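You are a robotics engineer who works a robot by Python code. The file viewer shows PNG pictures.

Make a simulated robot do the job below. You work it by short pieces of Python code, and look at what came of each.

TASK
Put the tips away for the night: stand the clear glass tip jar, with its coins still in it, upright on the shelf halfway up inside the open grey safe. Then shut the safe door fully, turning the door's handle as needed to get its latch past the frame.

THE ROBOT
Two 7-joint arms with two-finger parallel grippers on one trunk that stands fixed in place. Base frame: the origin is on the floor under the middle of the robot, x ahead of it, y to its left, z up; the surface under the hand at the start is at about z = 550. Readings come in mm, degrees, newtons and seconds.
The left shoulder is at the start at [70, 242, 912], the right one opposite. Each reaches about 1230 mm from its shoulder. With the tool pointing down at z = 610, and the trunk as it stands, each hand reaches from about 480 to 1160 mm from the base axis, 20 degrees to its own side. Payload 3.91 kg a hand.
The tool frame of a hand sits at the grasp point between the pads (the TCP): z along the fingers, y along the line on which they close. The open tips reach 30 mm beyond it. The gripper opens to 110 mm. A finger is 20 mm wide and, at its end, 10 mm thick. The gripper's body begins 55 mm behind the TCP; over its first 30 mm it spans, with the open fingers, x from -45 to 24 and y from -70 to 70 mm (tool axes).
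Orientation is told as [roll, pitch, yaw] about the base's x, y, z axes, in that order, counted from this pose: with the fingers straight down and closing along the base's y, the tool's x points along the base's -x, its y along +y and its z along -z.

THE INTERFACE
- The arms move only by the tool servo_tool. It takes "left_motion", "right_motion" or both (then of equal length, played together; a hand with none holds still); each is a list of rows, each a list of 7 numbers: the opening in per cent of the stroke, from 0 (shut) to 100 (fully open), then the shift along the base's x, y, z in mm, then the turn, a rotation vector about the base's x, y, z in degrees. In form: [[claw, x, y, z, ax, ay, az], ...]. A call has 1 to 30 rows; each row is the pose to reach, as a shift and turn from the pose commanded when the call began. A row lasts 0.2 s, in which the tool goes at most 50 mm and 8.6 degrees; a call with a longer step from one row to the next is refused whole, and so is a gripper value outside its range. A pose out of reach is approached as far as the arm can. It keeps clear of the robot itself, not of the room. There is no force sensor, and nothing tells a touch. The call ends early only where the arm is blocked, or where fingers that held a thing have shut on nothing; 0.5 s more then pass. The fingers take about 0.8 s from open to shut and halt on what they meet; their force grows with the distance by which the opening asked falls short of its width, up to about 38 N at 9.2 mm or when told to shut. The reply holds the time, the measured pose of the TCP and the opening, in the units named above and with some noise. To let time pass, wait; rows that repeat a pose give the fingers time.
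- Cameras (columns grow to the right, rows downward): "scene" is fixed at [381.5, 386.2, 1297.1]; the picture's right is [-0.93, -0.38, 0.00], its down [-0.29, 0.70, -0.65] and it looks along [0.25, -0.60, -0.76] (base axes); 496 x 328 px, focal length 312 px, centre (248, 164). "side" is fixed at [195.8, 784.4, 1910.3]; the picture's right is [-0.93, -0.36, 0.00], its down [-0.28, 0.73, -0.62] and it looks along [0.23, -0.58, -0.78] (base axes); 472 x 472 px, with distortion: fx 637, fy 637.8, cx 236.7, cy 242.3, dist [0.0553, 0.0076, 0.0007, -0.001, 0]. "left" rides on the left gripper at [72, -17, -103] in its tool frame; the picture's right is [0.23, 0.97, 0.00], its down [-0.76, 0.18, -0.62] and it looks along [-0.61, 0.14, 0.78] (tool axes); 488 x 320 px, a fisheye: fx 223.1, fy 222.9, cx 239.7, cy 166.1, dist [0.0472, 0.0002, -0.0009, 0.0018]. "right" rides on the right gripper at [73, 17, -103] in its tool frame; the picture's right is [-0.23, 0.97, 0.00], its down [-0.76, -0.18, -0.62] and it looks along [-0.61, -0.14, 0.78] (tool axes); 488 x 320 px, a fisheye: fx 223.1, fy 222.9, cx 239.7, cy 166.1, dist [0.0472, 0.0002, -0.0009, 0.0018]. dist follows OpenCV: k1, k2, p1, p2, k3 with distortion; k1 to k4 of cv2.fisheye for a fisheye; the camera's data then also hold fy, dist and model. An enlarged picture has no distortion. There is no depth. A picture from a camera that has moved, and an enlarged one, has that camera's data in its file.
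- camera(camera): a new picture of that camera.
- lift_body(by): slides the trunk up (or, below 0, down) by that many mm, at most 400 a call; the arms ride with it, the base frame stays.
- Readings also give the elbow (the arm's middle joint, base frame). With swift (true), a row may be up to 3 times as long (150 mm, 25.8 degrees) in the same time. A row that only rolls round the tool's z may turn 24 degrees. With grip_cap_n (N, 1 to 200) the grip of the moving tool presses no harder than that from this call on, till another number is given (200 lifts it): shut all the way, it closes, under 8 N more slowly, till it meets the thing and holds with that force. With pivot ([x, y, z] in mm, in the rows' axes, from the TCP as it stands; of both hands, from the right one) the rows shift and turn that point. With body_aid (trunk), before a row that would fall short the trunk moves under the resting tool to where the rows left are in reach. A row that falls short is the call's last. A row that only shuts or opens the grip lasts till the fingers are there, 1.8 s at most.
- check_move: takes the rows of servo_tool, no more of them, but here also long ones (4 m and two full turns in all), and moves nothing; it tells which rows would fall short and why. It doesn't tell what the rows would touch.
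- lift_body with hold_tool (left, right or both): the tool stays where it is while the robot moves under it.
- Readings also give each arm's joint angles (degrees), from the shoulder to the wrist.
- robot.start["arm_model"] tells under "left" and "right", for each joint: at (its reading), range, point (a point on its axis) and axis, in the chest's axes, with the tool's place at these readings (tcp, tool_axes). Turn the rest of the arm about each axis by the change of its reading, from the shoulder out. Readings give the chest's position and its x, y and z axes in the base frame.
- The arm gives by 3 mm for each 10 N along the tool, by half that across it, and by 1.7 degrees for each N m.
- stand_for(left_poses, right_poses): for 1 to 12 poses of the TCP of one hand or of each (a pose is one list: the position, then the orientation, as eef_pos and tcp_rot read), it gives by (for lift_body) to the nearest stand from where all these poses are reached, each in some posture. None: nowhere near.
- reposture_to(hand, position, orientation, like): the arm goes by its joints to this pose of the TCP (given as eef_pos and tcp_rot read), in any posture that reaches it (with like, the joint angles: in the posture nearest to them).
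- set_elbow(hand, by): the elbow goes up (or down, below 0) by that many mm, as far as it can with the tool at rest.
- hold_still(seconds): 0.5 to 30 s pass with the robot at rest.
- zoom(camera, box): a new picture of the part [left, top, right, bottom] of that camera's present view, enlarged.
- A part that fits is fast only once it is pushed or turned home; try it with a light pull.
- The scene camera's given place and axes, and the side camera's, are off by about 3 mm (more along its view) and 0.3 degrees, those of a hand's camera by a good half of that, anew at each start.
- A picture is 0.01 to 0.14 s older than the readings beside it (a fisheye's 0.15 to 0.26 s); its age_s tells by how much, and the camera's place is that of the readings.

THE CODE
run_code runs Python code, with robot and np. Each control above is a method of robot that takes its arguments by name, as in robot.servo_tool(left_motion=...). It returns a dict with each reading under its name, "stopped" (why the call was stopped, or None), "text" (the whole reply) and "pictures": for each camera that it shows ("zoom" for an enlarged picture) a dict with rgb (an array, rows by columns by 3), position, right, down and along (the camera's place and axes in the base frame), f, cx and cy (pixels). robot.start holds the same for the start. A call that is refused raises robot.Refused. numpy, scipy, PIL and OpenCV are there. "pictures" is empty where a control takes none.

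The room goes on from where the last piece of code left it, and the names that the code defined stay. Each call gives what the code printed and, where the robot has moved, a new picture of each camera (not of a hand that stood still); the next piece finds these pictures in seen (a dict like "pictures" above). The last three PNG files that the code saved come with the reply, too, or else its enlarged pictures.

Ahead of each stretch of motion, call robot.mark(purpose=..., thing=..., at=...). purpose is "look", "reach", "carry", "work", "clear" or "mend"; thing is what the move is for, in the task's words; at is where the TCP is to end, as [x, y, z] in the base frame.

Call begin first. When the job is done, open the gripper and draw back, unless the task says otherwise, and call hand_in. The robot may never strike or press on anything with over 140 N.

Request:
begin()

```text
The code runs in /workdir/runs/start0.
t: 0.0
left_eef_pos: [701.7, 70.4, 841.4]
left_tcp_rot: [0.1, 0.1, 0.1]
left_grip_width: 109.9
left_joint angles: [77.3, 31.6, -59.9, 110.0, 86.8, -115.3, 74.7]
left_elbow: [538.8, 500.0, 824.2]
right_eef_pos: [600.7, -500.0, 804.0]
right_tcp_rot: [0.1, 0.2, -0.1]
right_grip_width: 109.8
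right_joint angles: [40.2, 71.6, -21.0, 119.7, 87.1, -114.5, 38.5]
right_elbow: [214.8, -751.0, 795.9]
trunk travel left (down, up): [-357.0, 583.0]
chest position: [7.7, -1.9, 910.3]
chest axes: [[1.0, -0.0002, -0.0084], [0.0002, 1.0, 0.0027], [0.0084, -0.0027, 1.0]]
at 0 s; pictures: scene, right, left, side
```

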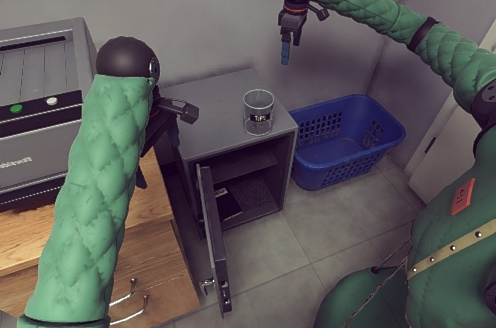

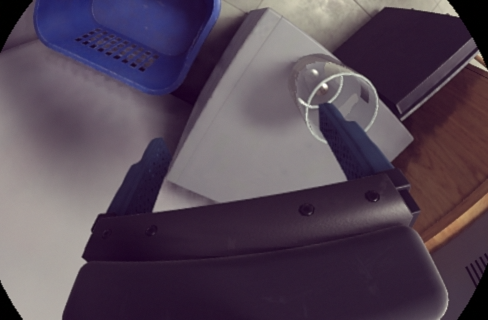

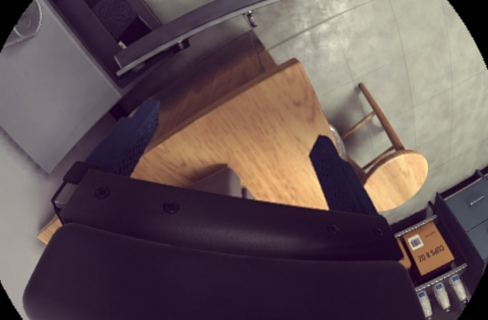

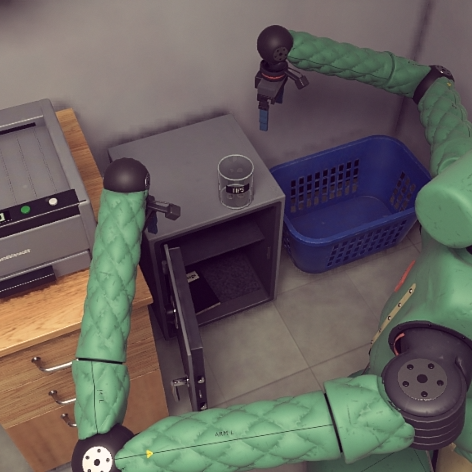

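```python
from PIL import Image
import cv2, json
S=robot.start
print({k:v for k,v in S.items() if k not in('pictures','text')})
for k,p in S['pictures'].items():
    print(k,{a:b for a,b in p.items() if a!='rgb'})
def save(p,name,s=1):
    im=Image.fromarray(np.asarray(p['rgb']).astype(np.uint8))
    if s!=1: im=im.resize((int(im.width*s),int(im.height*s)),Image.BICUBIC)
    im.save(name)
Z={}
def zoom(cam,box,name):
    r=robot.zoom(camera=cam,box=box); p=r['pictures']['zoom']; Z[name]=p; save(p,name+'.png')
    print(name,p['rgb'].shape,{a:b for a,b in p.items() if a!='rgb'})
    return p
zoom('scene',[150,50,330,230],'sc1')
zoom('side',[130,100,310,280],'si1')
zoom('side',[130,230,320,420],'si2')
```

```text
{'stopped': None, 't': 0.0, 'left_eef_pos': [701.7, 70.4, 841.4], 'left_tcp_rot': [0.1, 0.1, 0.1], 'left_grip_width': 109.9, 'left_joint angles': [77.3, 31.6, -59.9, 110.0, 86.8, -115.3, 74.7], 'left_elbow': [538.8, 500.0, 824.2], 'right_eef_pos': [600.7, -500.0, 804.0], 'right_tcp_rot': [0.1, 0.2, -0.1], 'right_grip_width': 109.8, 'right_joint angles': [40.2, 71.6, -21.0, 119.7, 87.1, -114.5, 38.5], 'right_elbow': [214.8, -751.0, 795.9], 'trunk travel left (down, up)': [-357.0, 583.0], 'chest position': [7.7, -1.9, 910.3], 'chest axes': [[1.0, -0.0002, -0.0084], [0.0002, 1.0, 0.0027], [0.0084, -0.0027, 1.0]], 'arm_model': {'left': {'at': [77.27, 31.63, -59.85, 110.03, 86.85, -115.31, 74.71], 'range': [[-66.0, 170.0], [-23.0, 147.0], [-147.0, 147.0], [2.0, 144.0], [-164.0, 164.0], [-115.0, 115.0], [-172.0, 172.0]], 'point': [[62.3, 158.3, 0.8], [62.3, 244.9, 0.6], [197.3, 329.9, -28.9], [532.7, 501.0, -83.1], [605.7, 370.9, -15.0], [684.2, 75.5, 132.7], [685.1, 75.3, 77.7]], 'axis': [[0.0, -1.0, 0.0027], [0.2122, 0.0026, 0.9772], [-0.8321, -0.5239, 0.1821], [0.0739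, -0.43, -0.8998], [-0.2314, 0.8702, -0.4349], [-0.9645, -0.2636, -0.0143], [-0.016, 0.0041, 0.9999]], 'slides': [False, False, False, False, False, False, False], 'tcp': [687.3, 74.7, -57.3], 'tool_axes': [[-0.9999, 0.0001, -0.016], [0.0002, 1.0, -0.0041], [0.016, -0.0041, -0.9999]]}, 'right': {'at': [40.24, 71.58, -20.99, 119.65, 87.1, -114.48, 38.47], 'range': [[-66.0, 170.0], [-23.0, 147.0], [-147.0, 147.0], [2.0, 144.0], [-164.0, 164.0], [-115.0, 115.0], [-172.0, 172.0]], 'point': [[62.3, -153.4, 1.7], [62.3, -240.1, 1.9], [95.8, -394.1, -36.5], [208.3, -749.2, -113.2], [344.7, -686.9, -46.9], [584.3, -493.8, 96.5], [585.1, -494.1, 41.5]], 'axis': [[0.0, -1.0, 0.0027], [-0.7578, -0.0017, -0.6524], [0.2062, -0.9494, -0.237], [-0.3064, -0.2926, 0.9058], [0.7056, 0.5689, 0.4225], [0.6226, -0.7824, 0.0138], [0.0156, -0.0052, -0.9999]], 'slides': [False, False, False, False, False, False, False], 'tcp': [587.2, -494.8, -93.5], 'tool_axes': [[-0.9999, -0.0007, -0.0156], [-0.0006, 1.0, -0.0052], [0.0156, -0.0052, -0.9999]]}}}
scene {'position': array([ 381.5,  386.2, 1297.1]), 'right': array([-0.9253, -0.3792,  0.    ]), 'down': array([-0.2875,  0.7016, -0.652 ]), 'along': array([ 0.2473, -0.6033, -0.7582]), 'f': 312.3, 'cx': 248.0, 'cy': 164.0, 'age_s': 0.131}
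right {'position': array([ 528.7, -482.6,  908. ]), 'right': array([ 2.267e-01,  9.740e-01, -4.000e-04]), 'down': array([ 0.7626, -0.1772,  0.6221]), 'along': array([ 0.6058, -0.1414, -0.7829]), 'f': 223.1, 'cx': 239.7, 'cy': 166.1, 'fy': 222.9, 'dist': array([ 0.0472,  0.0002, -0.0009,  0.0018]), 'model': 'fisheye', 'age_s': 0.246}
left {'position': array([629.1,  53.3, 945.2]), 'right': array([-0.2273,  0.9738,  0.0012]), 'down': array([0.7625, 0.1772, 0.6222]), 'along': array([ 0.6057,  0.1423, -0.7829]), 'f': 223.1, 'cx': 239.7, 'cy': 166.1, 'fy': 222.9, 'dist': array([ 0.0472,  0.0002, -0.0009,  0.0018]), 'model': 'fisheye', 'age_s': 0.235}
side {'position': array([ 195.8,  784.4, 1910.3]), 'right': array([-0.9315, -0.3637,  0.    ]), 'down': array([-0.2846,  0.7288, -0.6228]), 'along': array([ 0.2265, -0.5801, -0.7824]), 'f': 637.0, 'cx': 236.7, 'cy': 242.3, 'fy': 637.8, 'dist': array([ 0.0553,  0.0076,  0.0007, -0.001 ,  0.    ]), 'model': 'radial', 'age_s': 0.103}
sc1 (328, 496, 3) {'position': array([ 381.5,  386.2, 1297.1]), 'right': array([-0.9253, -0.3792,  0.    ]), 'down': array([-0.2875,  0.7016, -0.652 ]), 'along': array([ 0.2473, -0.6033, -0.7582]), 'f': 569.0, 'cx': 262.6, 'cy': 207.7, 'age_s': 0.131}
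si1 (472, 472, 3) {'position': array([ 195.8,  784.4, 1910.3]), 'right': array([-0.9315, -0.3637,  0.    ]), 'down': array([-0.2846,  0.7288, -0.6228]), 'along': array([ 0.2265, -0.5801, -0.7824]), 'f': 1673.1, 'cx': 279.5, 'cy': 372.7, 'age_s': 0.103}
si2 (472, 472, 3) {'position': array([ 195.8,  784.4, 1910.3]), 'right': array([-0.9315, -0.3637,  0.    ]), 'down': array([-0.2846,  0.7288, -0.6228]), 'along': array([ 0.2265, -0.5801, -0.7824]), 'f': 1584.8, 'cx': 264.8, 'cy': 31.6, 'age_s': 0.103}
at 0 s; pictures: sc1.png, si1.png, si2.png
```

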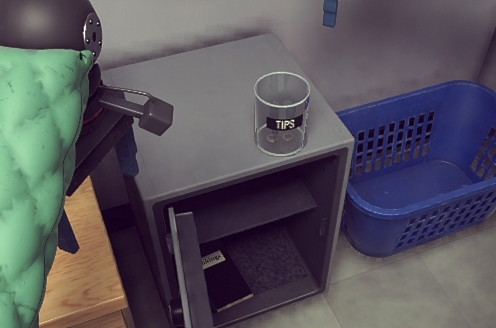

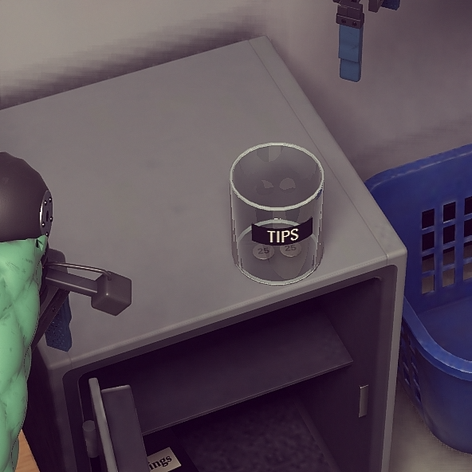

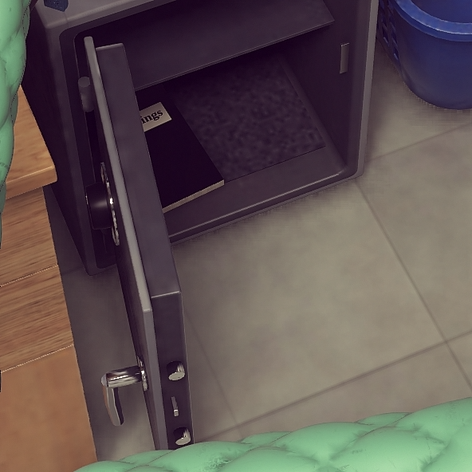

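```python
def ray(p,u,v):
    K=np.array([[p['f'],0,p['cx']],[0,p.get('fy',p['f']),p['cy']],[0,0,1.]])
    pt=np.array([[[u,v]]],float)
    m=p.get('model')
    if m=='fisheye': x,y=cv2.fisheye.undistortPoints(pt,K,np.array(p['dist'],float))[0,0]
    elif m=='radial': x,y=cv2.undistortPoints(pt,K,np.array(p['dist'],float))[0,0]
    else: x,y=(u-K[0,2])/K[0,0],(v-K[1,2])/K[1,1]
    d=np.array(p['right'])*x+np.array(p['down'])*y+np.array(p['along'])
    return np.array(p['position'],float),d/np.linalg.norm(d)
def proj(p,P):
    P=np.atleast_2d(np.array(P,float))-np.array(p['position'])
    C=np.stack([P@np.array(p['right']),P@np.array(p['down']),P@np.array(p['along'])],1)
    K=np.array([[p['f'],0,p['cx']],[0,p.get('fy',p['f']),p['cy']],[0,0,1.]])
    m=p.get('model')
    if m=='fisheye': return cv2.fisheye.projectPoints(C[None],np.zeros(3),np.zeros(3),K,np.array(p['dist'],float))[0][0]
    return cv2.projectPoints(C,np.zeros(3),np.zeros(3),K,np.array(p['dist'],float) if m=='radial' else None)[0][:,0]
def onz(p,u,v,z):
    o,d=ray(p,u,v); return o+d*(z-o[2])/d[2]
def onplane(p,u,v,P0,n):
    o,d=ray(p,u,v); return o+d*((np.array(P0)-o)@n)/(d@n)
def tri(*obs):
    A=np.zeros((3,3));b=np.zeros(3);R=[]
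    for p,u,v in obs:
        o,d=ray(p,u,v);M=np.eye(3)-np.outer(d,d);A+=M;b+=M@o;R.append((o,M))
    X=np.linalg.solve(A,b)
    return X.round(1),[round(float(np.linalg.norm(M@(X-o))),1) for o,M in R]
def zoom(cam,box,name,s=2,gamma=1):
    r=robot.zoom(camera=cam,box=box); p=dict(r['pictures']['zoom'])
    im=np.asarray(p['rgb']).astype(np.uint8)
    im=cv2.resize(im,None,fx=s,fy=s,interpolation=cv2.INTER_CUBIC)
    p['rgb']=im; p['f']*=s; p['cx']=(p['cx']+.5)*s-.5; p['cy']=(p['cy']+.5)*s-.5
    if 'fy' in p: p['fy']*=s
    Z[name]=p
    Image.fromarray((255*(im/255.)**gamma).astype(np.uint8)).save(name+'.png')
    print(name,im.shape,{a:b for a,b in p.items() if a!='rgb'})
    return p
np.set_printoptions(suppress=True,precision=1)
zoom('side',[120,100,300,340],'si3',2,0.7)
zoom('right',[150,0,450,220],'r1',2,0.8)
zoom('left',[0,0,300,190],'l1',2,0.7)
```

```text
si3 (944, 944, 3) {'position': array([ 195.8,  784.4, 1910.3]), 'right': array([-0.9, -0.4,  0. ]), 'down': array([-0.3,  0.7, -0.6]), 'along': array([ 0.2, -0.6, -0.8]), 'f': 2514.2, 'cx': 577.1, 'cy': 559.7, 'age_s': 0.103}
r1 (976, 976, 3) {'position': array([ 528.7, -482.6,  908. ]), 'right': array([ 0.2,  1. , -0. ]), 'down': array([ 0.8, -0.2,  0.6]), 'along': array([ 0.6, -0.1, -0.8]), 'f': 367.8, 'cx': 187.5, 'cy': 788.7, 'age_s': 0.246}
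l1 (976, 976, 3) {'position': array([629.1,  53.3, 945.2]), 'right': array([-0.2,  1. ,  0. ]), 'down': array([0.8, 0.2, 0.6]), 'along': array([ 0.6,  0.1, -0.8]), 'f': 394.2, 'cx': 845.5, 'cy': 845.5, 'age_s': 0.235}
at 0 s; pictures: si3.png, r1.png, l1.png
```

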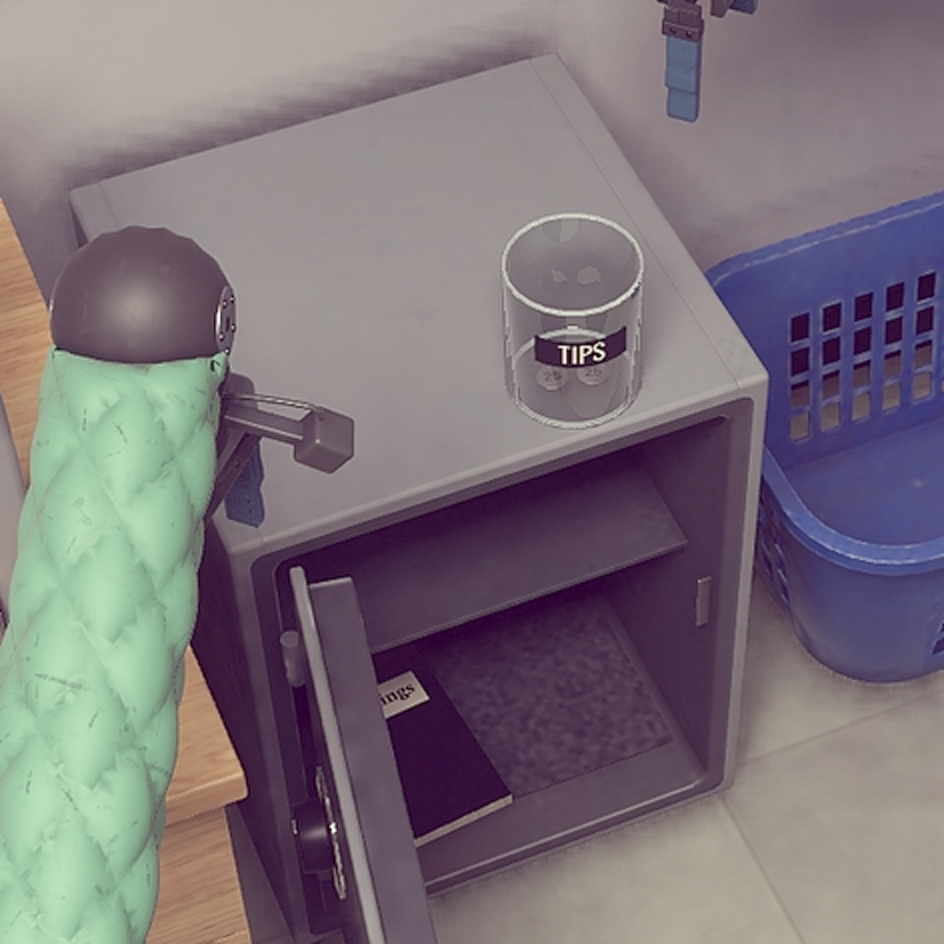

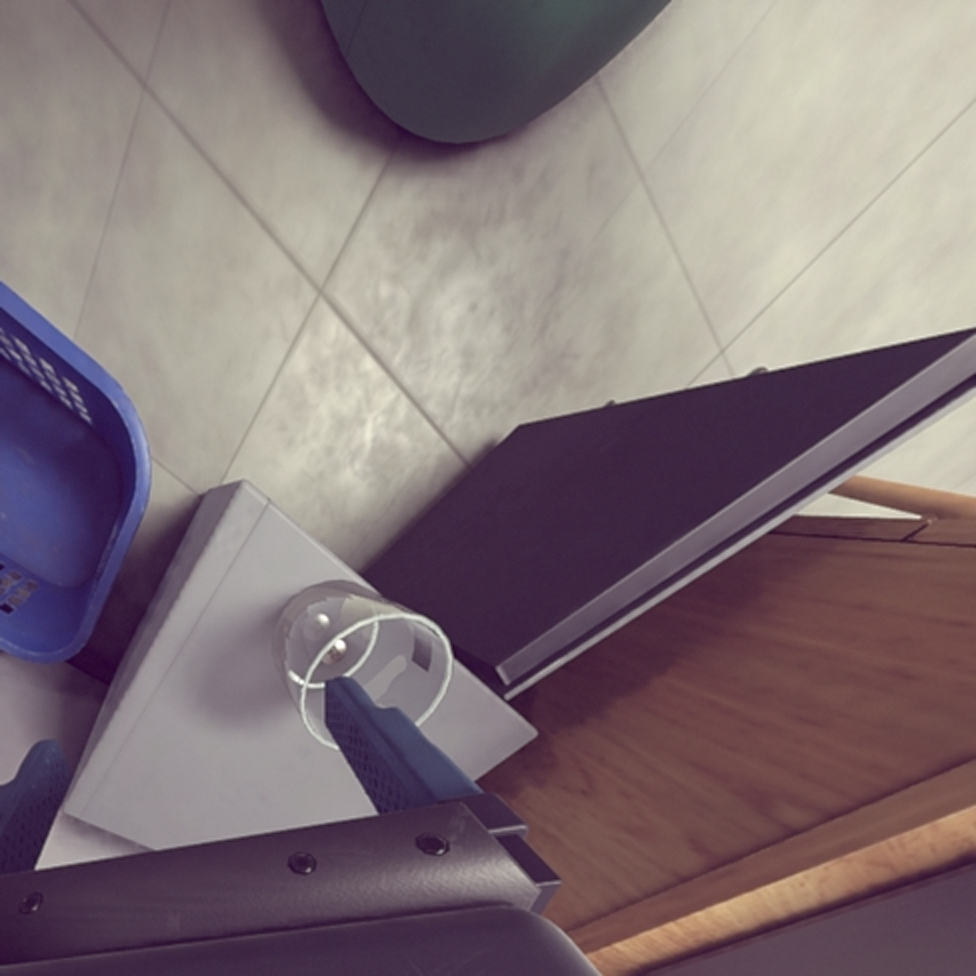

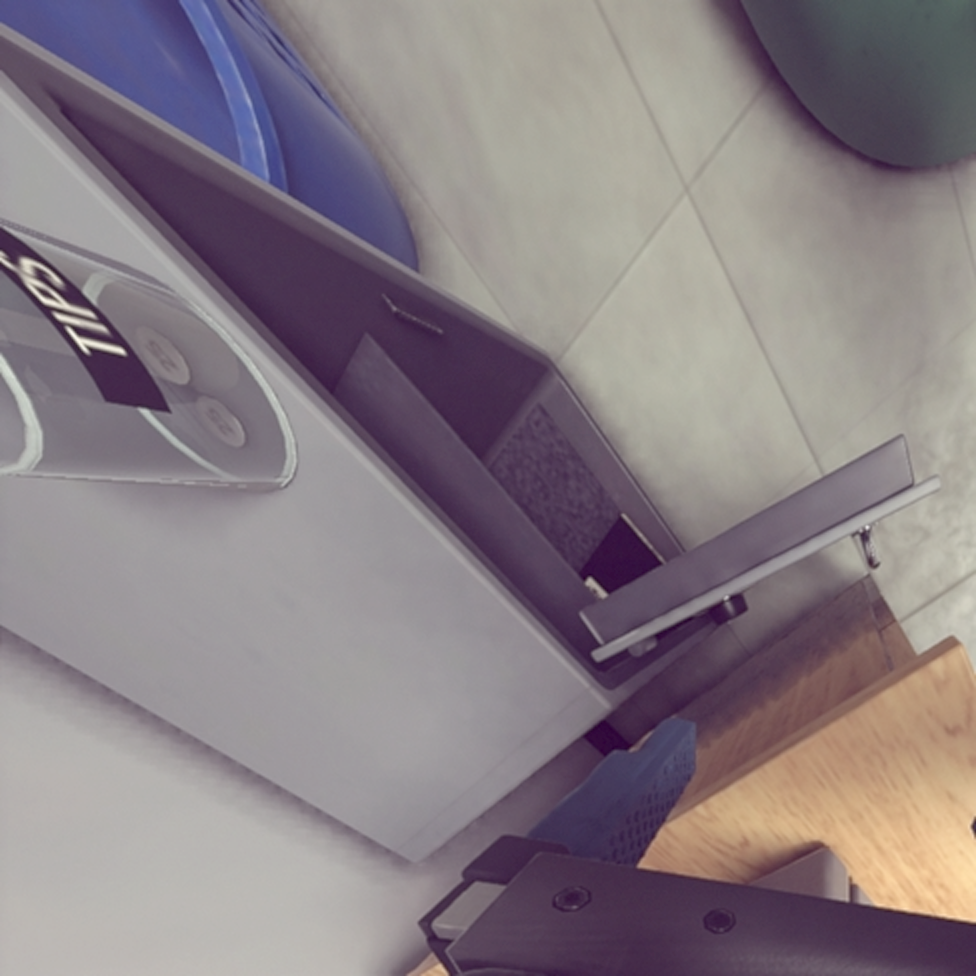

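```python
si3,r1,l1,si2=Z['si3'],Z['r1'],Z['l1'],Z['si2']
print('top front right',tri((si3,766,376),(r1,244,481)))
print('top front left',tri((si3,230,549),(r1,537,734),(l1,611,707)))
print('top back left',tri((si3,69,190),(l1,414,862)))
print('top back right',tri((si3,555,54),(r1,62,811)))
print('shelf front right',tri((si3,686,544),(l1,366,333)))
print('bottom front right',tri((si3,727,790),(l1,555,362)),onz(si3,727,790,0))
print('strike top',tri((si3,703,578),(l1,388,300)))
print('strike bot',tri((si3,702,624),(l1,440,331)))
print('door top hinge outer',tri((si3,297,569),(l1,594,657),(r1,507,697)))
print('door top hinge inner',tri((si3,352,579),(l1,580,612),(r1,497,668)))
print('door top free inner',tri((si2,179,291),(l1,903,435)))
print('door top free outer',tri((si2,147,309),(l1,938,483)))
print('jar top',tri((si3,572,263),(r1,376,682)))
print('coin',tri((si3,552,376),(l1,220,421),(r1,335,652)))
print('coin',tri((si3,593,372),(l1,162,355),(r1,318,617)))
print('book',tri((si3,511,797),(l1,622,514)))
print('desk corner',tri((si3,245,785),(l1,952,640)))
zoom('side',[160,350,230,420],'si4',2,0.7)
zoom('scene',[185,255,255,325],'sc4',2,0.7)
zoom('left',[210,0,300,60],'l2',2,0.7)
```

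```text
top front right (array([ 526.9, -439.6,  544.6]), [2.6, 2.6])
top front left (array([ 819.5, -147.5,  545.6]), [0.8, 1.7, 2.0])
top back left (array([1099.1, -431.3,  543.2]), [1.0, 1.0])
top back right (array([ 800.1, -711.6,  553.5]), [1.8, 1.8])
shelf front right (array([ 584.9, -459.6,  300.2]), [1.8, 1.8])
bottom front right (array([ 528.1, -439.1,  -12.2]), [1.7, 1.7]) [ 525.5 -433.1    0. ]
strike top (array([ 557.4, -422.3,  309.8]), [0.5, 0.5])
strike bot (array([ 559.5, -434.3,  231.5]), [0.0, 0.0])
door top hinge outer (array([ 782.4, -170.3,  516.2]), [1.6, 0.2, 1.7])
door top hinge inner (array([ 747.3, -183.2,  505.8]), [2.3, 1.2, 3.5])
door top free inner (array([561.3,  84. , 506.4]), [0.2, 0.2])
door top free outer (array([581.3, 118.9, 515.3]), [0.7, 0.7])
jar top (array([ 654. , -380.8,  668.5]), [0.7, 0.7])
coin (array([ 669. , -373.3,  556.3]), [1.7, 1.1, 2.8])
coin (array([ 640.2, -388.3,  554.8]), [1.0, 1.7, 2.7])
book (array([ 694.7, -334.8,   35.5]), [1.1, 1.1])
desk corner (array([659. , 118.4, 714. ]), [0.8, 0.8])
si4 (944, 944, 3) {'position': array([ 195.8,  784.4, 1910.3]), 'right': array([-0.9, -0.4,  0. ]), 'down': array([-0.3,  0.7, -0.6]), 'along': array([ 0.2, -0.6, -0.8]), 'f': 8603.4, 'cx': 1033.5, 'cy': -1444.9, 'age_s': 0.103}
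sc4 (656, 992, 3) {'position': array([ 381.5,  386.2, 1297.1]), 'right': array([-0.9, -0.4,  0. ]), 'down': array([-0.3,  0.7, -0.7]), 'along': array([ 0.2, -0.6, -0.8]), 'f': 2926.2, 'cx': 758.9, 'cy': -852.3, 'age_s': 0.131}
l2 (976, 976, 3) {'position': array([629.1,  53.3, 945.2]), 'right': array([-0.2,  1. ,  0. ]), 'down': array([0.8, 0.2, 0.6]), 'along': array([ 0.6,  0.1, -0.8]), 'f': 1988.6, 'cx': 317.7, 'cy': 1903.3, 'age_s': 0.235}
at 0 s; pictures: si4.png, sc4.png, l2.png
```

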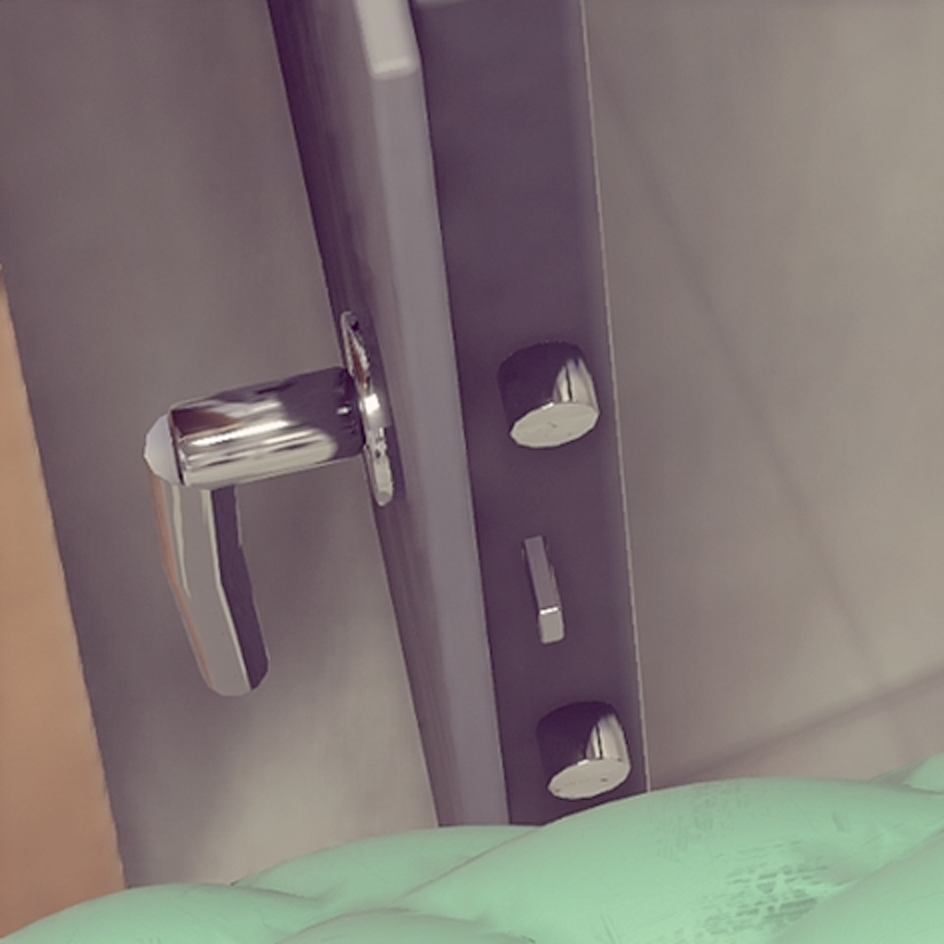

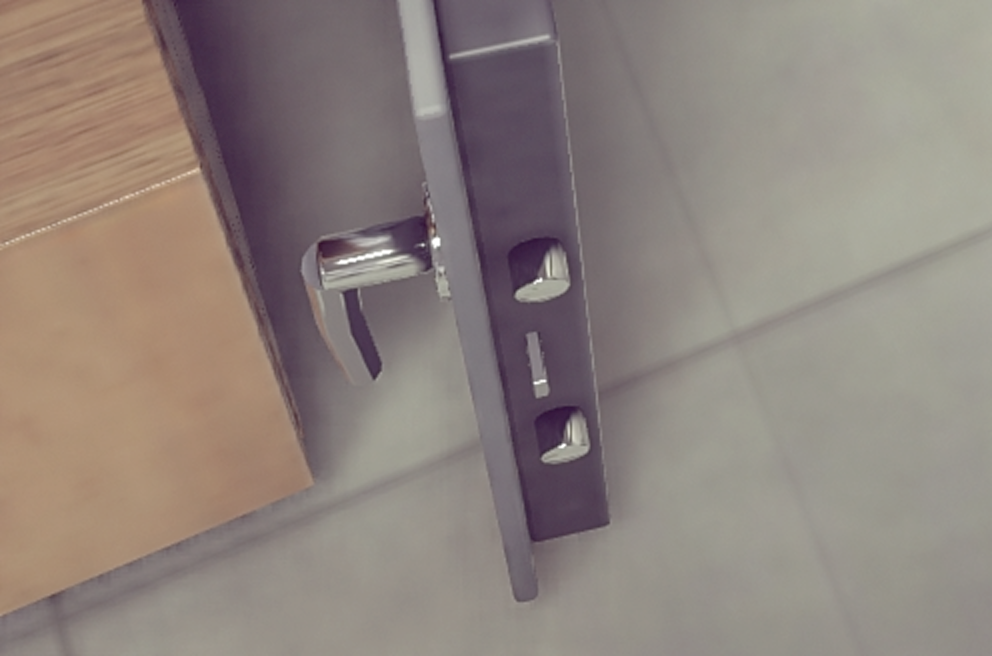

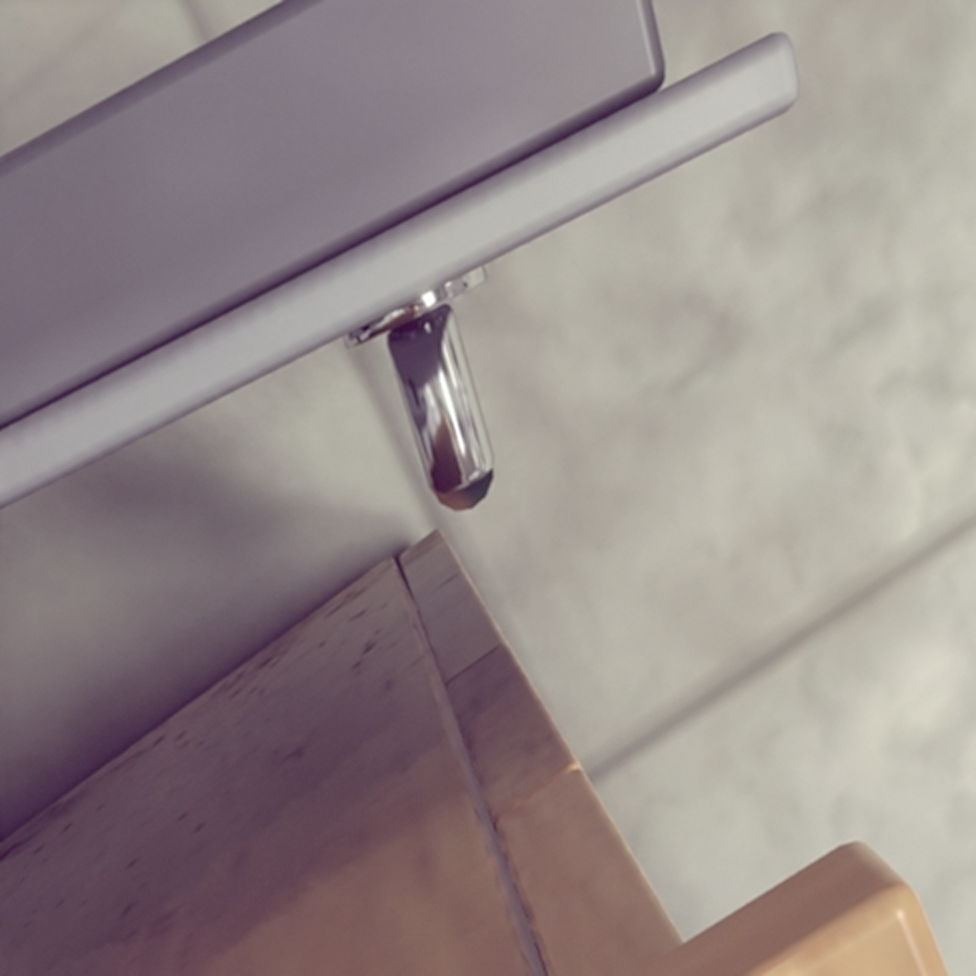

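```python
si4,sc4,l2=Z['si4'],Z['sc4'],Z['l2']
FR=np.array([526.9,-439.6,0]); ea=np.array([1,1,0])/2**.5; eb=np.array([1,-1,0])/2**.5; ez=np.array([0,0,1.])
def toS(P): P=np.array(P)-FR; return np.array([P@ea,P@eb,P[2]])
def frS(a,b,z): return FR+a*ea+b*eb+z*ez
for n,o in {'hub end':[(si4,178,445),(sc4,322,263),(l2,462,480)],'hub base':[(si4,360,410),(sc4,430,243),(l2,418,318)],'plate corner':[(si4,393,74),(sc4,429,112),(l2,795,68)],'inner corner':[(sc4,449,57),(l2,662,82)],'cab corner':[(sc4,313,484),(l2,438,531)]}.items():
    X,e=tri(*o);print(n,X,e,toS(X))
zoom('side',[200,145,272,217],'si5',2,1)
zoom('scene',[225,83,295,140],'sc5',2,1)
zoom('right',[280,45,390,150],'r5',2,1)
```

```text
hub end [655.2 101.8 276.7] [3.3, 5.9, 3.0] [ 473.5 -292.1  276.7]
hub base [624.  81. 276.] [3.7, 5.9, 2.5] [ 436.8 -299.5  276. ]
plate corner [582.5 121.4 517.2] [3.2, 4.8, 1.9] [ 436.  -357.4  517.2]
inner corner [588.8 102.5 511.6] [2.5, 2.5] [ 427.1 -339.6  511.6]
cab corner [682.7 115.3  40.4] [5.5, 5.5] [ 502.5 -282.2   40.4]
si5 (944, 944, 3) {'position': array([ 195.8,  784.4, 1910.3]), 'right': array([-0.9, -0.4,  0. ]), 'down': array([-0.3,  0.7, -0.6]), 'along': array([ 0.2, -0.6, -0.8]), 'f': 8360.0, 'cx': 481.3, 'cy': 1275.1, 'age_s': 0.103}
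sc5 (656, 992, 3) {'position': array([ 381.5,  386.2, 1297.1]), 'right': array([-0.9, -0.4,  0. ]), 'down': array([-0.3,  0.7, -0.7]), 'along': array([ 0.2, -0.6, -0.8]), 'f': 3593.6, 'cx': 358.3, 'cy': 932.7, 'age_s': 0.131}
r5 (976, 976, 3) {'position': array([ 528.7, -482.6,  908. ]), 'right': array([ 0.2,  1. , -0. ]), 'down': array([ 0.8, -0.2,  0.6]), 'along': array([ 0.6, -0.1, -0.8]), 'f': 1432.2, 'cx': -261.1, 'cy': 1039.3, 'age_s': 0.246}
at 0 s; pictures: si5.png, sc5.png, r5.png
```

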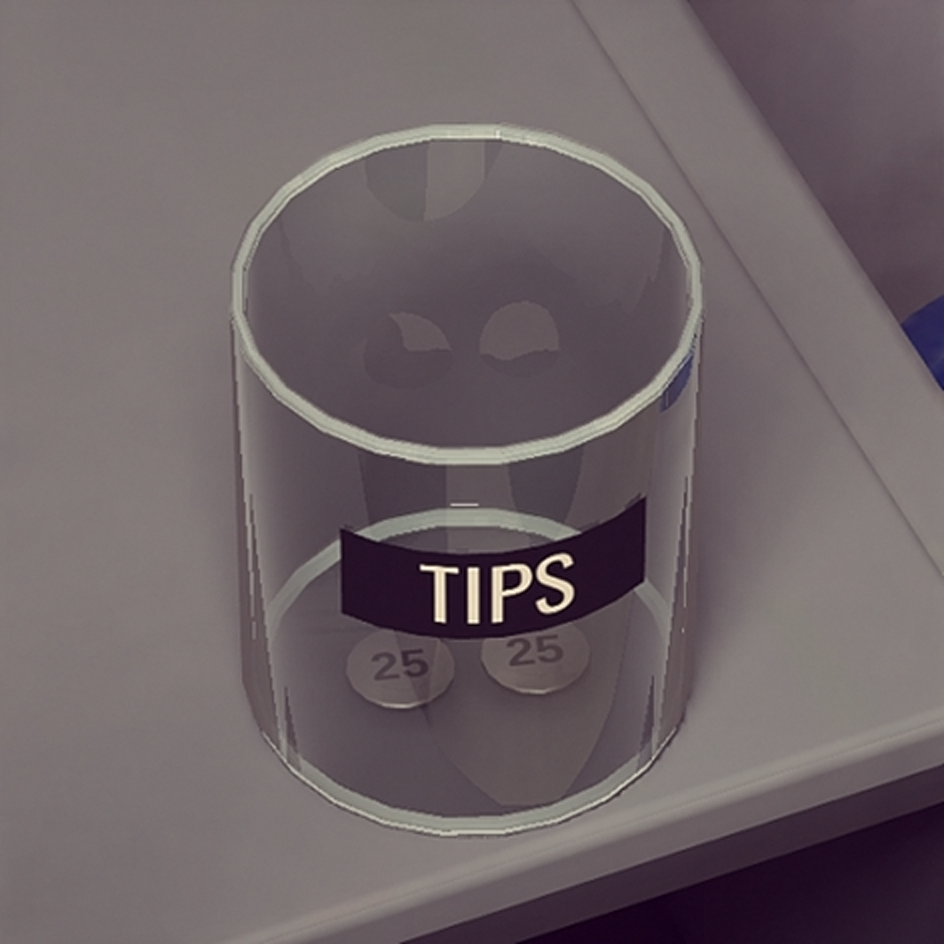

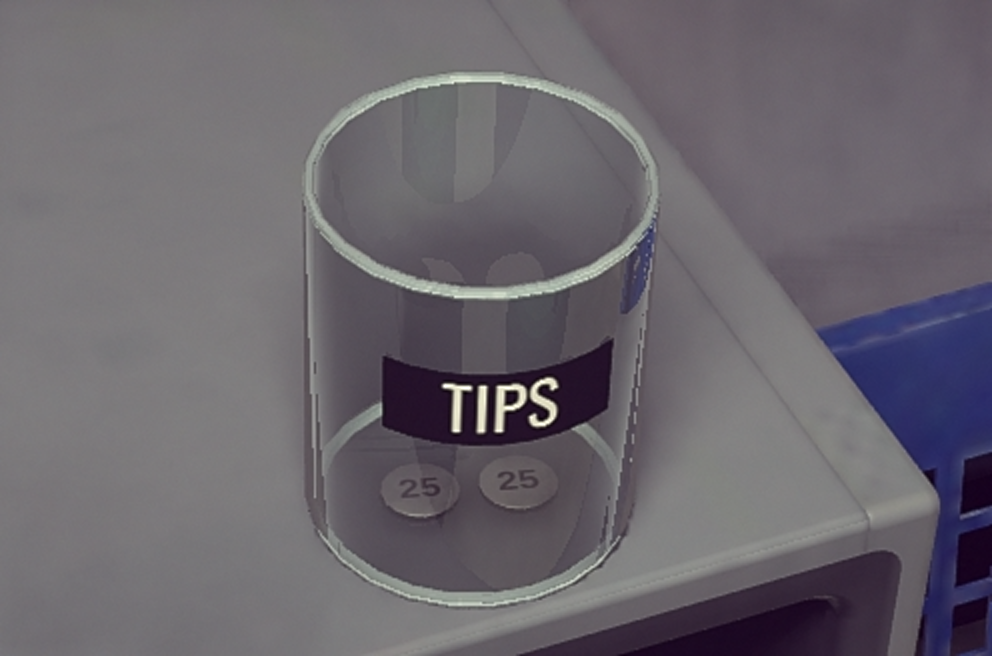

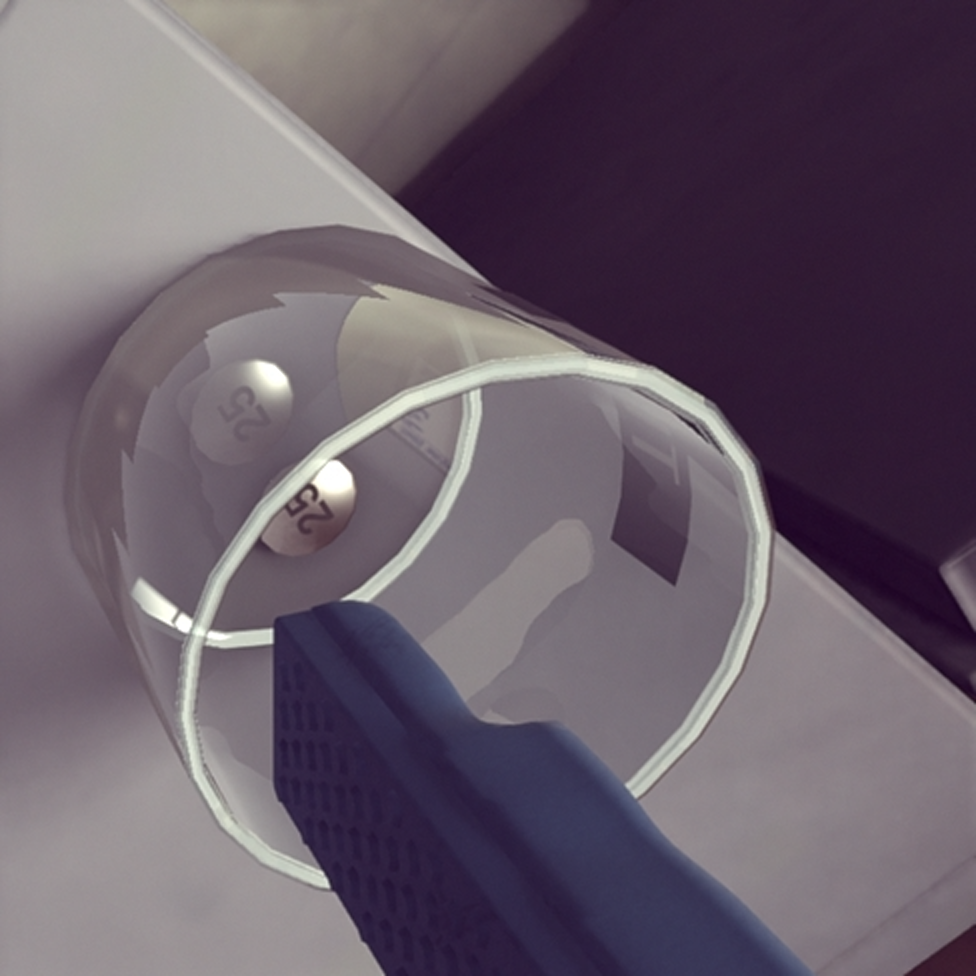

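```python
from scipy.optimize import least_squares
from scipy.spatial.transform import Rotation as Rot, Slerp
si5,sc5,r5=Z['si5'],Z['sc5'],Z['r5']
rim=[(si5,[(230,293),(703,293),(467,123),(467,466),(300,414),(640,408)]),(sc5,[(303,185),(659,185),(480,71),(485,301)]),(r5,[(775,535),(580,352),(178,700),(320,888),(640,800),(325,438),(715,400)])]
def res(x): return [np.linalg.norm(onz(p,u,v,x[2])[:2]-x[:2])-x[3] for p,L in rim for u,v in L]
o=least_squares(res,[654,-381,668,49]);print(o.x,o.fun)
print('coins',tri((si5,400,667),(sc5,419,489),(r5,307,508)),tri((si5,535,653),(sc5,518,481),(r5,241,412)))
print('bottom front',onplane(si5,465,838,o.x[:3]+49*np.array([-.36,.93,0]),np.array([-.36,.93,0])))
AM=S['arm_model']
R0=np.diag([-1.,1,-1])
def rpy2R(r): return Rot.from_euler('xyz',r,degrees=True).as_matrix()@R0
def R2rpy(R): return Rot.from_matrix(R@R0.T).as_euler('xyz',degrees=True)
def fk(h,q,cp,ca=np.eye(3)):
    m=AM[h];R=np.eye(3);t=np.zeros(3);pts=[];axs=[]
    for i in range(7):
        p=np.array(m['point'][i]);a=np.array(m['axis'][i]);a=a/np.linalg.norm(a)
        pts.append(R@p+t);axs.append(R@a)
        Ri=Rot.from_rotvec(a*np.radians(q[i]-m['at'][i])).as_matrix()
        t=t+R@(p-Ri@p);R=R@Ri
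    C=np.array(ca).T
    return C@(R@np.array(m['tcp'])+t)+cp, C@R@np.array(m['tool_axes']).T, np.array(pts)@C.T+cp, np.array(axs)@C.T
cp0=np.array(S['chest position']);ca0=np.array(S['chest axes'])
for h in('left','right'):
    print(fk(h,S[h+'_joint angles'],cp0,ca0)[:3])
def toolR(head,down,roll=0):
    # tool z at heading/dip; roll 0 = camera (tool x) up
    h,d=np.radians([head,down]);z=np.array([np.cos(h)*np.cos(d),np.sin(h)*np.cos(d),-np.sin(d)])
    x=np.array([np.cos(h)*np.sin(d),np.sin(h)*np.sin(d),np.cos(d)]);y=np.cross(z,x)
    return np.stack([x,y,z],1)@Rot.from_euler('z',roll,degrees=True).as_matrix()
def ik(h,P,R,q0,cp,it=60):
    q=np.array(q0,float);lo,hi=np.array(AM[h]['range']).T
    for _ in range(it):
        p,Rr,pts,ax=fk(h,q,cp,ca0)
        e=np.r_[(P-p)/300,Rot.from_matrix(R@Rr.T).as_rotvec()]
        if np.linalg.norm(e)<1e-4:break
        J=np.vstack([np.cross(ax,p-pts).T/300,ax.T])
        for k in range(3):
            dq=np.degrees(J.T@np.linalg.solve(J@J.T+1e-4*np.eye(6),e))
            bad=((q<=lo)&(dq<0))|((q>=hi)&(dq>0))
            if not bad.any():break
            J[:,bad]=0
        dq*=min(1,20/max(1e-9,abs(dq).max()));q=np.clip(q+dq,lo,hi)
    return q,np.linalg.norm(e),pts
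rng=np.random.default_rng(0)
def sols(h,P,R,cp,n=40):
    lo,hi=np.array(AM[h]['range']).T;out=[]
    for i in range(n):
        q,e,pts=ik(h,np.array(P,float),R,rng.uniform(lo,hi),cp)
        if e<1e-3: out.append((min((q-lo).min(),(hi-q).min()),q,pts[3]))
    return sorted(out,key=lambda t:-t[0])
for roll in(0,180):
  for P in([654,-381,615],frS(170,140,365)):
    print('roll',roll,P)
    for s in sols('right',P,toolR(-40,10,roll),cp0-[0,0,150])[:8]:print(round(s[0]),s[1],s[2])
```

```text
[ 657.5 -381.8  669.2   50.3] [-3.4  2.1 -2.8  3.6 -0.1  3.4  1.2 -1.8  4.2 -1.1 -1.2 -2.1 -0.6  0.6
  1.  -1.2 -1.6]
coins (array([ 671. , -374.5,  555.4]), [3.9, 2.7, 1.2]) (array([ 644.8, -389.7,  554.9]), [3.8, 2.5, 1.3])
bottom front [ 637.5 -337.1  548.4]
(array([694.8,  72.5, 847.3]), array([[-1.,  0.,  0.],
       [ 0.,  1., -0.],
       [-0., -0., -1.]]), array([[  70. ,  156.4,  911. ],
       [  70.1,  243. ,  911. ],
       [ 204.9,  328. ,  880.7],
       [ 540. ,  499. ,  824.3],
       [ 613.5,  368.6,  891.3],
       [ 693.2,   72.7, 1037.4],
       [ 693.6,   72.7,  982.4]]))
(array([ 593.6, -496.4,  810.2]), array([[-1., -0.,  0.],
       [-0.,  1., -0.],
       [-0., -0., -1.]]), array([[  70. , -155.3,  911.1],
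       [  70. , -242. ,  911. ],
       [ 103.1, -395.9,  871.9],
       [ 214.7, -750.9,  793.4],
       [ 351.7, -688.7,  858.6],
       [ 592.5, -495.8, 1000.2],
       [ 592.8, -496. ,  945.2]]))
roll 0 [654, -381, 615]
7 [ 13.8 -14.4  10.1 136.6 141.3  65.1   5.7] [ 230.9 -113.9  259.6]
7 [ -52.3  132.9   28.1  136.6   20.9 -103.8  -44.8] [ 391.1 -626.3  968.3]
7 [  21.5   44.4  -25.2  136.6  -24.3 -101.2 -120.3] [ 246.9 -608.7  403.3]
7 [ 12.2  10.4  -2.6 136.6 143.1  81.6  27.7] [ 218.6 -338.2  248.8]
7 [ 12.3  12.8  -3.8 136.6 143.6  83.2  29.7] [ 218.9 -359.6  253.3]
5 [ -51.9  133.4   27.6  136.6 -158.8  103.6  135.7] [ 392.1 -623.5  972. ]
5 [  75.8   65.8  -90.2  136.6   -1.1 -110.1  -81.1] [ 317.8 -719.9  698. ]
4 [  12.8   -7.1    6.2  136.6  -38.9  -70.1 -167.6] [ 224.6 -179.5  245.3]
roll 0 [ 746.1 -418.4  365. ]
32 [   8.5   34.8  -23.3  111.6  -39.6  -74.6 -106.1] [ 170.8 -538.2  318.5]
30 [ 20.8  48.6 -44.2 111.6 -31.3 -85.  -91.4] [ 228.8 -630.2  417.8]
24 [  3.1   0.6   5.8 111.6 132.2  48.2  43.3] [ 136.  -250.9  223.1]
15 [  88.3   50.  -132.4  111.6   -0.4  -98.2  -47.4] [ 437.5 -638.8  725.4]
10 [  91.7   47.8 -137.4  111.6    2.2  -98.1  -44. ] [ 452.4 -625.8  745.2]
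8 [ 37.1  55.5 -66.4 111.6 156.2  91.  100.1] [ 283.1 -668.7  503.6]
7 [ 38.3  55.8 -68.  111.6 156.7  91.4 100.9] [ 286.8 -670.2  509.2]
7 [  6.9 -16.4  19.7 111.6 135.7  34.6  23.8] [ 167.8 -101.7  246.7]
roll 180 [654, -381, 615]
7 [ -57.9  127.1   35.9  136.6   16.8 -106.2  128. ] [ 376.8 -660.2  918.2]
7 [  29.    52.8  -35.7  136.6  -18.8 -105.1   69.7] [ 263.1 -659.8  474.8]
7 [ 12.1   7.1  -0.9 136.6 -37.5 -79.5  24.8] [ 218.8 -308.1  244.1]
7 [  12.7   17.2   -6.1  136.6  144.7   86.  -146.4] [ 220.1 -398.4  264.3]
7 [  19.7   41.5  -22.4  136.6  154.1   99.8 -123.4] [ 242.3 -589.5  382.4]
7 [ 13.1  -9.5   7.5 136.6 -38.9 -68.4  10.2] [ 226.5 -157.4  249.1]
7 [ 13.7  23.4  -9.6 136.6 -33.5 -89.7  39.1] [ 223.3 -450.9  285. ]
7 [ -48.   139.7   21.4  136.6   24.9 -100.7  142.7] [ 405.5 -581.8 1017.3]
roll 180 [ 746.1 -418.4  365. ]
31 [ 18.9  47.2 -41.4 111.6 -32.4 -83.9  86.9] [ 221.3 -622.1  405.5]
25 [  2.9   2.3   4.4 111.6 -47.8 -49.6  45.1] [ 134.6 -266.9  223.5]
25 [ 33.8  54.6 -62.1 111.6 -25.2 -90.1  98.1] [ 273.3 -664.   488.3]
13 [  89.4   49.4 -134.   111.6    0.4  -98.2  133.7] [ 442.1 -635.   731.5]
10 [  91.4   48.  -136.9  111.6    1.9  -98.1  135.7] [ 451.  -627.1  743.3]
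7 [  6.7 -15.7  19.  111.6 -44.7 -35.1  24.8] [ 165.9 -107.6  244.8]
1 [  9.3 -21.8  24.9 111.6 -40.9 -30.3  15.1] [185.3 -55.8 265.3]
1 [ 54.5  57.7 -88.4 111.6 163.1  94.7 -70. ] [ 331.2 -679.3  575.8]
at 0 s; pictures: none, as the robot has not moved
```

```python
cur={'left':(np.array(S['left_eef_pos']),rpy2R([0,0,0])),'right':(np.array(S['right_eef_pos']),rpy2R([0,0,0]))}
def rows(h,poses):
    P0,Rc=cur[h]
    return [[float(g)]+[float(x) for x in (np.array(P)-P0)]+[float(x) for x in Rot.from_matrix(R@Rc.T).as_rotvec(degrees=True)] for g,P,R in poses]
def ease(n): t=np.arange(1,n+1)/n; return 0.35*t+0.65*(1-np.cos(np.pi*t))/2
def bez(C,t):
    C=[np.array(c,float) for c in C]
    while len(C)>1: C=[a*(1-t)+b*t for a,b in zip(C,C[1:])]
    return C[0]
def slerp(Ra,Rb,t): return Rot.from_rotvec(Rot.from_matrix(Rb@Ra.T).as_rotvec()*t).as_matrix()@Ra
def steps(h,poses):
    L=[(0,)+cur[h]]+list(poses)
    return max(np.linalg.norm(b[1]-a[1]) for a,b in zip(L,L[1:])),max(np.degrees(Rot.from_matrix(b[2]@a[2].T).magnitude()) for a,b in zip(L,L[1:]))
def sim(h,poses,q,cp,every=2):
    for i,(g,P,R) in enumerate(poses):
        q,e,pts=ik(h,P,R,q,cp)
        if i%every==0 or i==len(poses)-1: print(i,q,round(e,3),'elb',toS(pts[3]),'wr',toS(pts[5]))
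    return q
JAR=np.array([657.,-382,548]);print(toS(JAR))
Rg=toolR(-45,20,180);print(R2rpy(Rg))
pre=JAR-eb*115+ez*100
P0,Rc=cur['left']
path=[(100,bez([P0,P0+[-90,-120,0],pre-eb*70+ez*40,pre],t),slerp(Rc,Rg,t)) for t in ease(16)]
print(steps('left',path))
q=sim('left',path,S['left_joint angles'],cp0)
r=robot.check_move(left_motion=rows('left',path));print(r)
more=[(100,JAR-eb*10+ez*85,Rg),(100,frS(140,-100,650),Rg),(100,frS(160,-100,410),Rg),(100,frS(170,130,410),Rg),(100,frS(170,130,385),Rg)]
q=sim('left',more,q,cp0,1)
print(robot.check_move(left_motion=rows('left',path+more))['text'])
```

```text
[132.7  51.3 548. ]
[ -0. -70. -45.]
(np.float64(45.579269261279194), np.float64(6.96174478433137))
0 [  76.9   30.9  -60.3  110.5   85.2 -114.    74.2] 0.0 elb [ 670.4 -648.3  820.2] wr [ 469.1 -241.3 1031. ]
2 [  76.2   29.4  -60.9  115.3   80.4 -110.3   74.8] 0.0 elb [ 664.8 -635.4  812.5] wr [ 418.8 -253.6 1023.1]
4 [  74.8   26.3  -63.4  121.1   71.3 -104.9   75.6] 0.0 elb [ 651.9 -609.7  796.5] wr [ 347.  -266.8  996.7]
6 [ 72.8  21.7 -68.9 125.7  57.1 -98.5  76.3] 0.0 elb [ 629.  -573.2  771.3] wr [ 266.7 -275.5  946.5]
8 [ 70.2  16.8 -76.7 127.   39.7 -91.1  75.8] 0.0 elb [ 599.2 -538.3  740.4] wr [ 196.1 -276.   879.2]
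10 [ 67.7  13.3 -84.  125.1  23.1 -82.7  74.6] 0.0 elb [ 572.9 -517.2  711.5] wr [ 150.  -268.6  810.8]
12 [ 65.7  11.7 -88.8 121.9  10.4 -74.2  73.6] 0.0 elb [ 557.7 -510.8  691. ] wr [ 131.3 -256.9  756.3]
14 [ 64.6  11.4 -91.1 119.2   2.2 -67.4  73.2] 0.0 elb [ 552.6 -512.2  680.1] wr [ 130.7 -246.   722.4]
15 [ 64.3  11.4 -91.6 118.3  -0.2 -65.2  73.2] 0.0 elb [ 552.  -513.5  677.4] wr [ 132.7 -242.3  712.9]
{'stopped': None, 'text': 'every row is in reach', 'every row is in reach': '', 'pictures': {}}
0 [ 65.6   4.7 -90.7 103.6   1.9 -57.3  72.5] 0.0 elb [ 513.8 -461.8  687.1] wr [ 132.7 -137.3  697.9]
1 [ 63.9  14.3 -92.1 123.   -1.  -67.   73.5] 0.0 elb [ 566.9 -536.9  674.9] wr [ 140.  -278.6  714.9]
2 [ 49.2  16.7 -99.5 106.3 -23.7 -50.9  82.6] 0.0 elb [ 524.8 -610.3  561.2] wr [ 160.  -278.6  474.9]
3 [ 55.4  -1.8 -95.7  74.4 -15.7 -35.9  83.5] 0.0 elb [ 433.6 -454.9  601.6] wr [170.  -48.6 474.9]
4 [ 53.5  -2.4 -95.5  71.8 -18.7 -34.2  84.8] 0.0 elb [ 422.  -458.6  587.7] wr [170.  -48.6 449.9]
every row is in reach
at 0 s; pictures: scene, side
```

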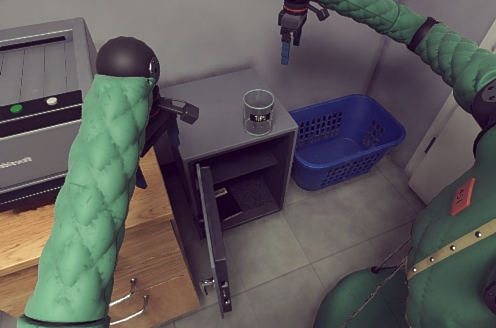

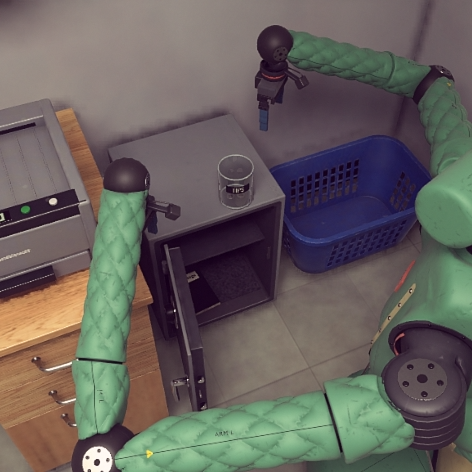

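```python
def go(h,poses,**kw):
    global last
    r=robot.servo_tool(**{h+'_motion':rows(h,poses)},**kw)
    cur[h]=(np.array(poses[-1][1],float),poses[-1][2]); last=r
    print('stopped',r['stopped'],'t',r['t'])
    print('pos',r[h+'_eef_pos'],'cmd',cur[h][0],'S',toS(r[h+'_eef_pos']),'rot',r[h+'_tcp_rot'],'cmd',R2rpy(cur[h][1]),'grip',r[h+'_grip_width'])
    print('q',r[h+'_joint angles'],'elbow S',toS(r[h+'_elbow']),'chest',r['chest position'])
    if r['stopped']: print(r['text'])
    return r
robot.mark(purpose='reach',thing='tip jar',at=[float(x) for x in pre])
r=go('left',path)
zoom('left',[90,20,390,280],'l6',2,0.8)
```

```text
stopped None t 4.3
pos [575.1, -299.3, 651.1] cmd [ 575.7 -300.7  648. ] S [133.3 -65.1 651.1] rot [0.5, -69.9, -45.3] cmd [ -0. -70. -45.] grip 109.9
q [72.7, 11.0, -98.2, 119.6, 0.4, -66.4, 82.3] elbow S [ 567.  -494.   746.6] chest [6.6, -4.4, 910.2]
l6 (976, 976, 3) {'position': array([ 477.1, -224.9,  617.9]), 'right': array([ 0.6,  0.7, -0.2]), 'down': array([-0.1,  0.4,  0.9]), 'along': array([ 0.8, -0.6,  0.3]), 'f': 537.0, 'cx': 486.7, 'cy': 552.7, 'age_s': 0.238}
at 4 s; pictures: scene, left, side, l6.png
```

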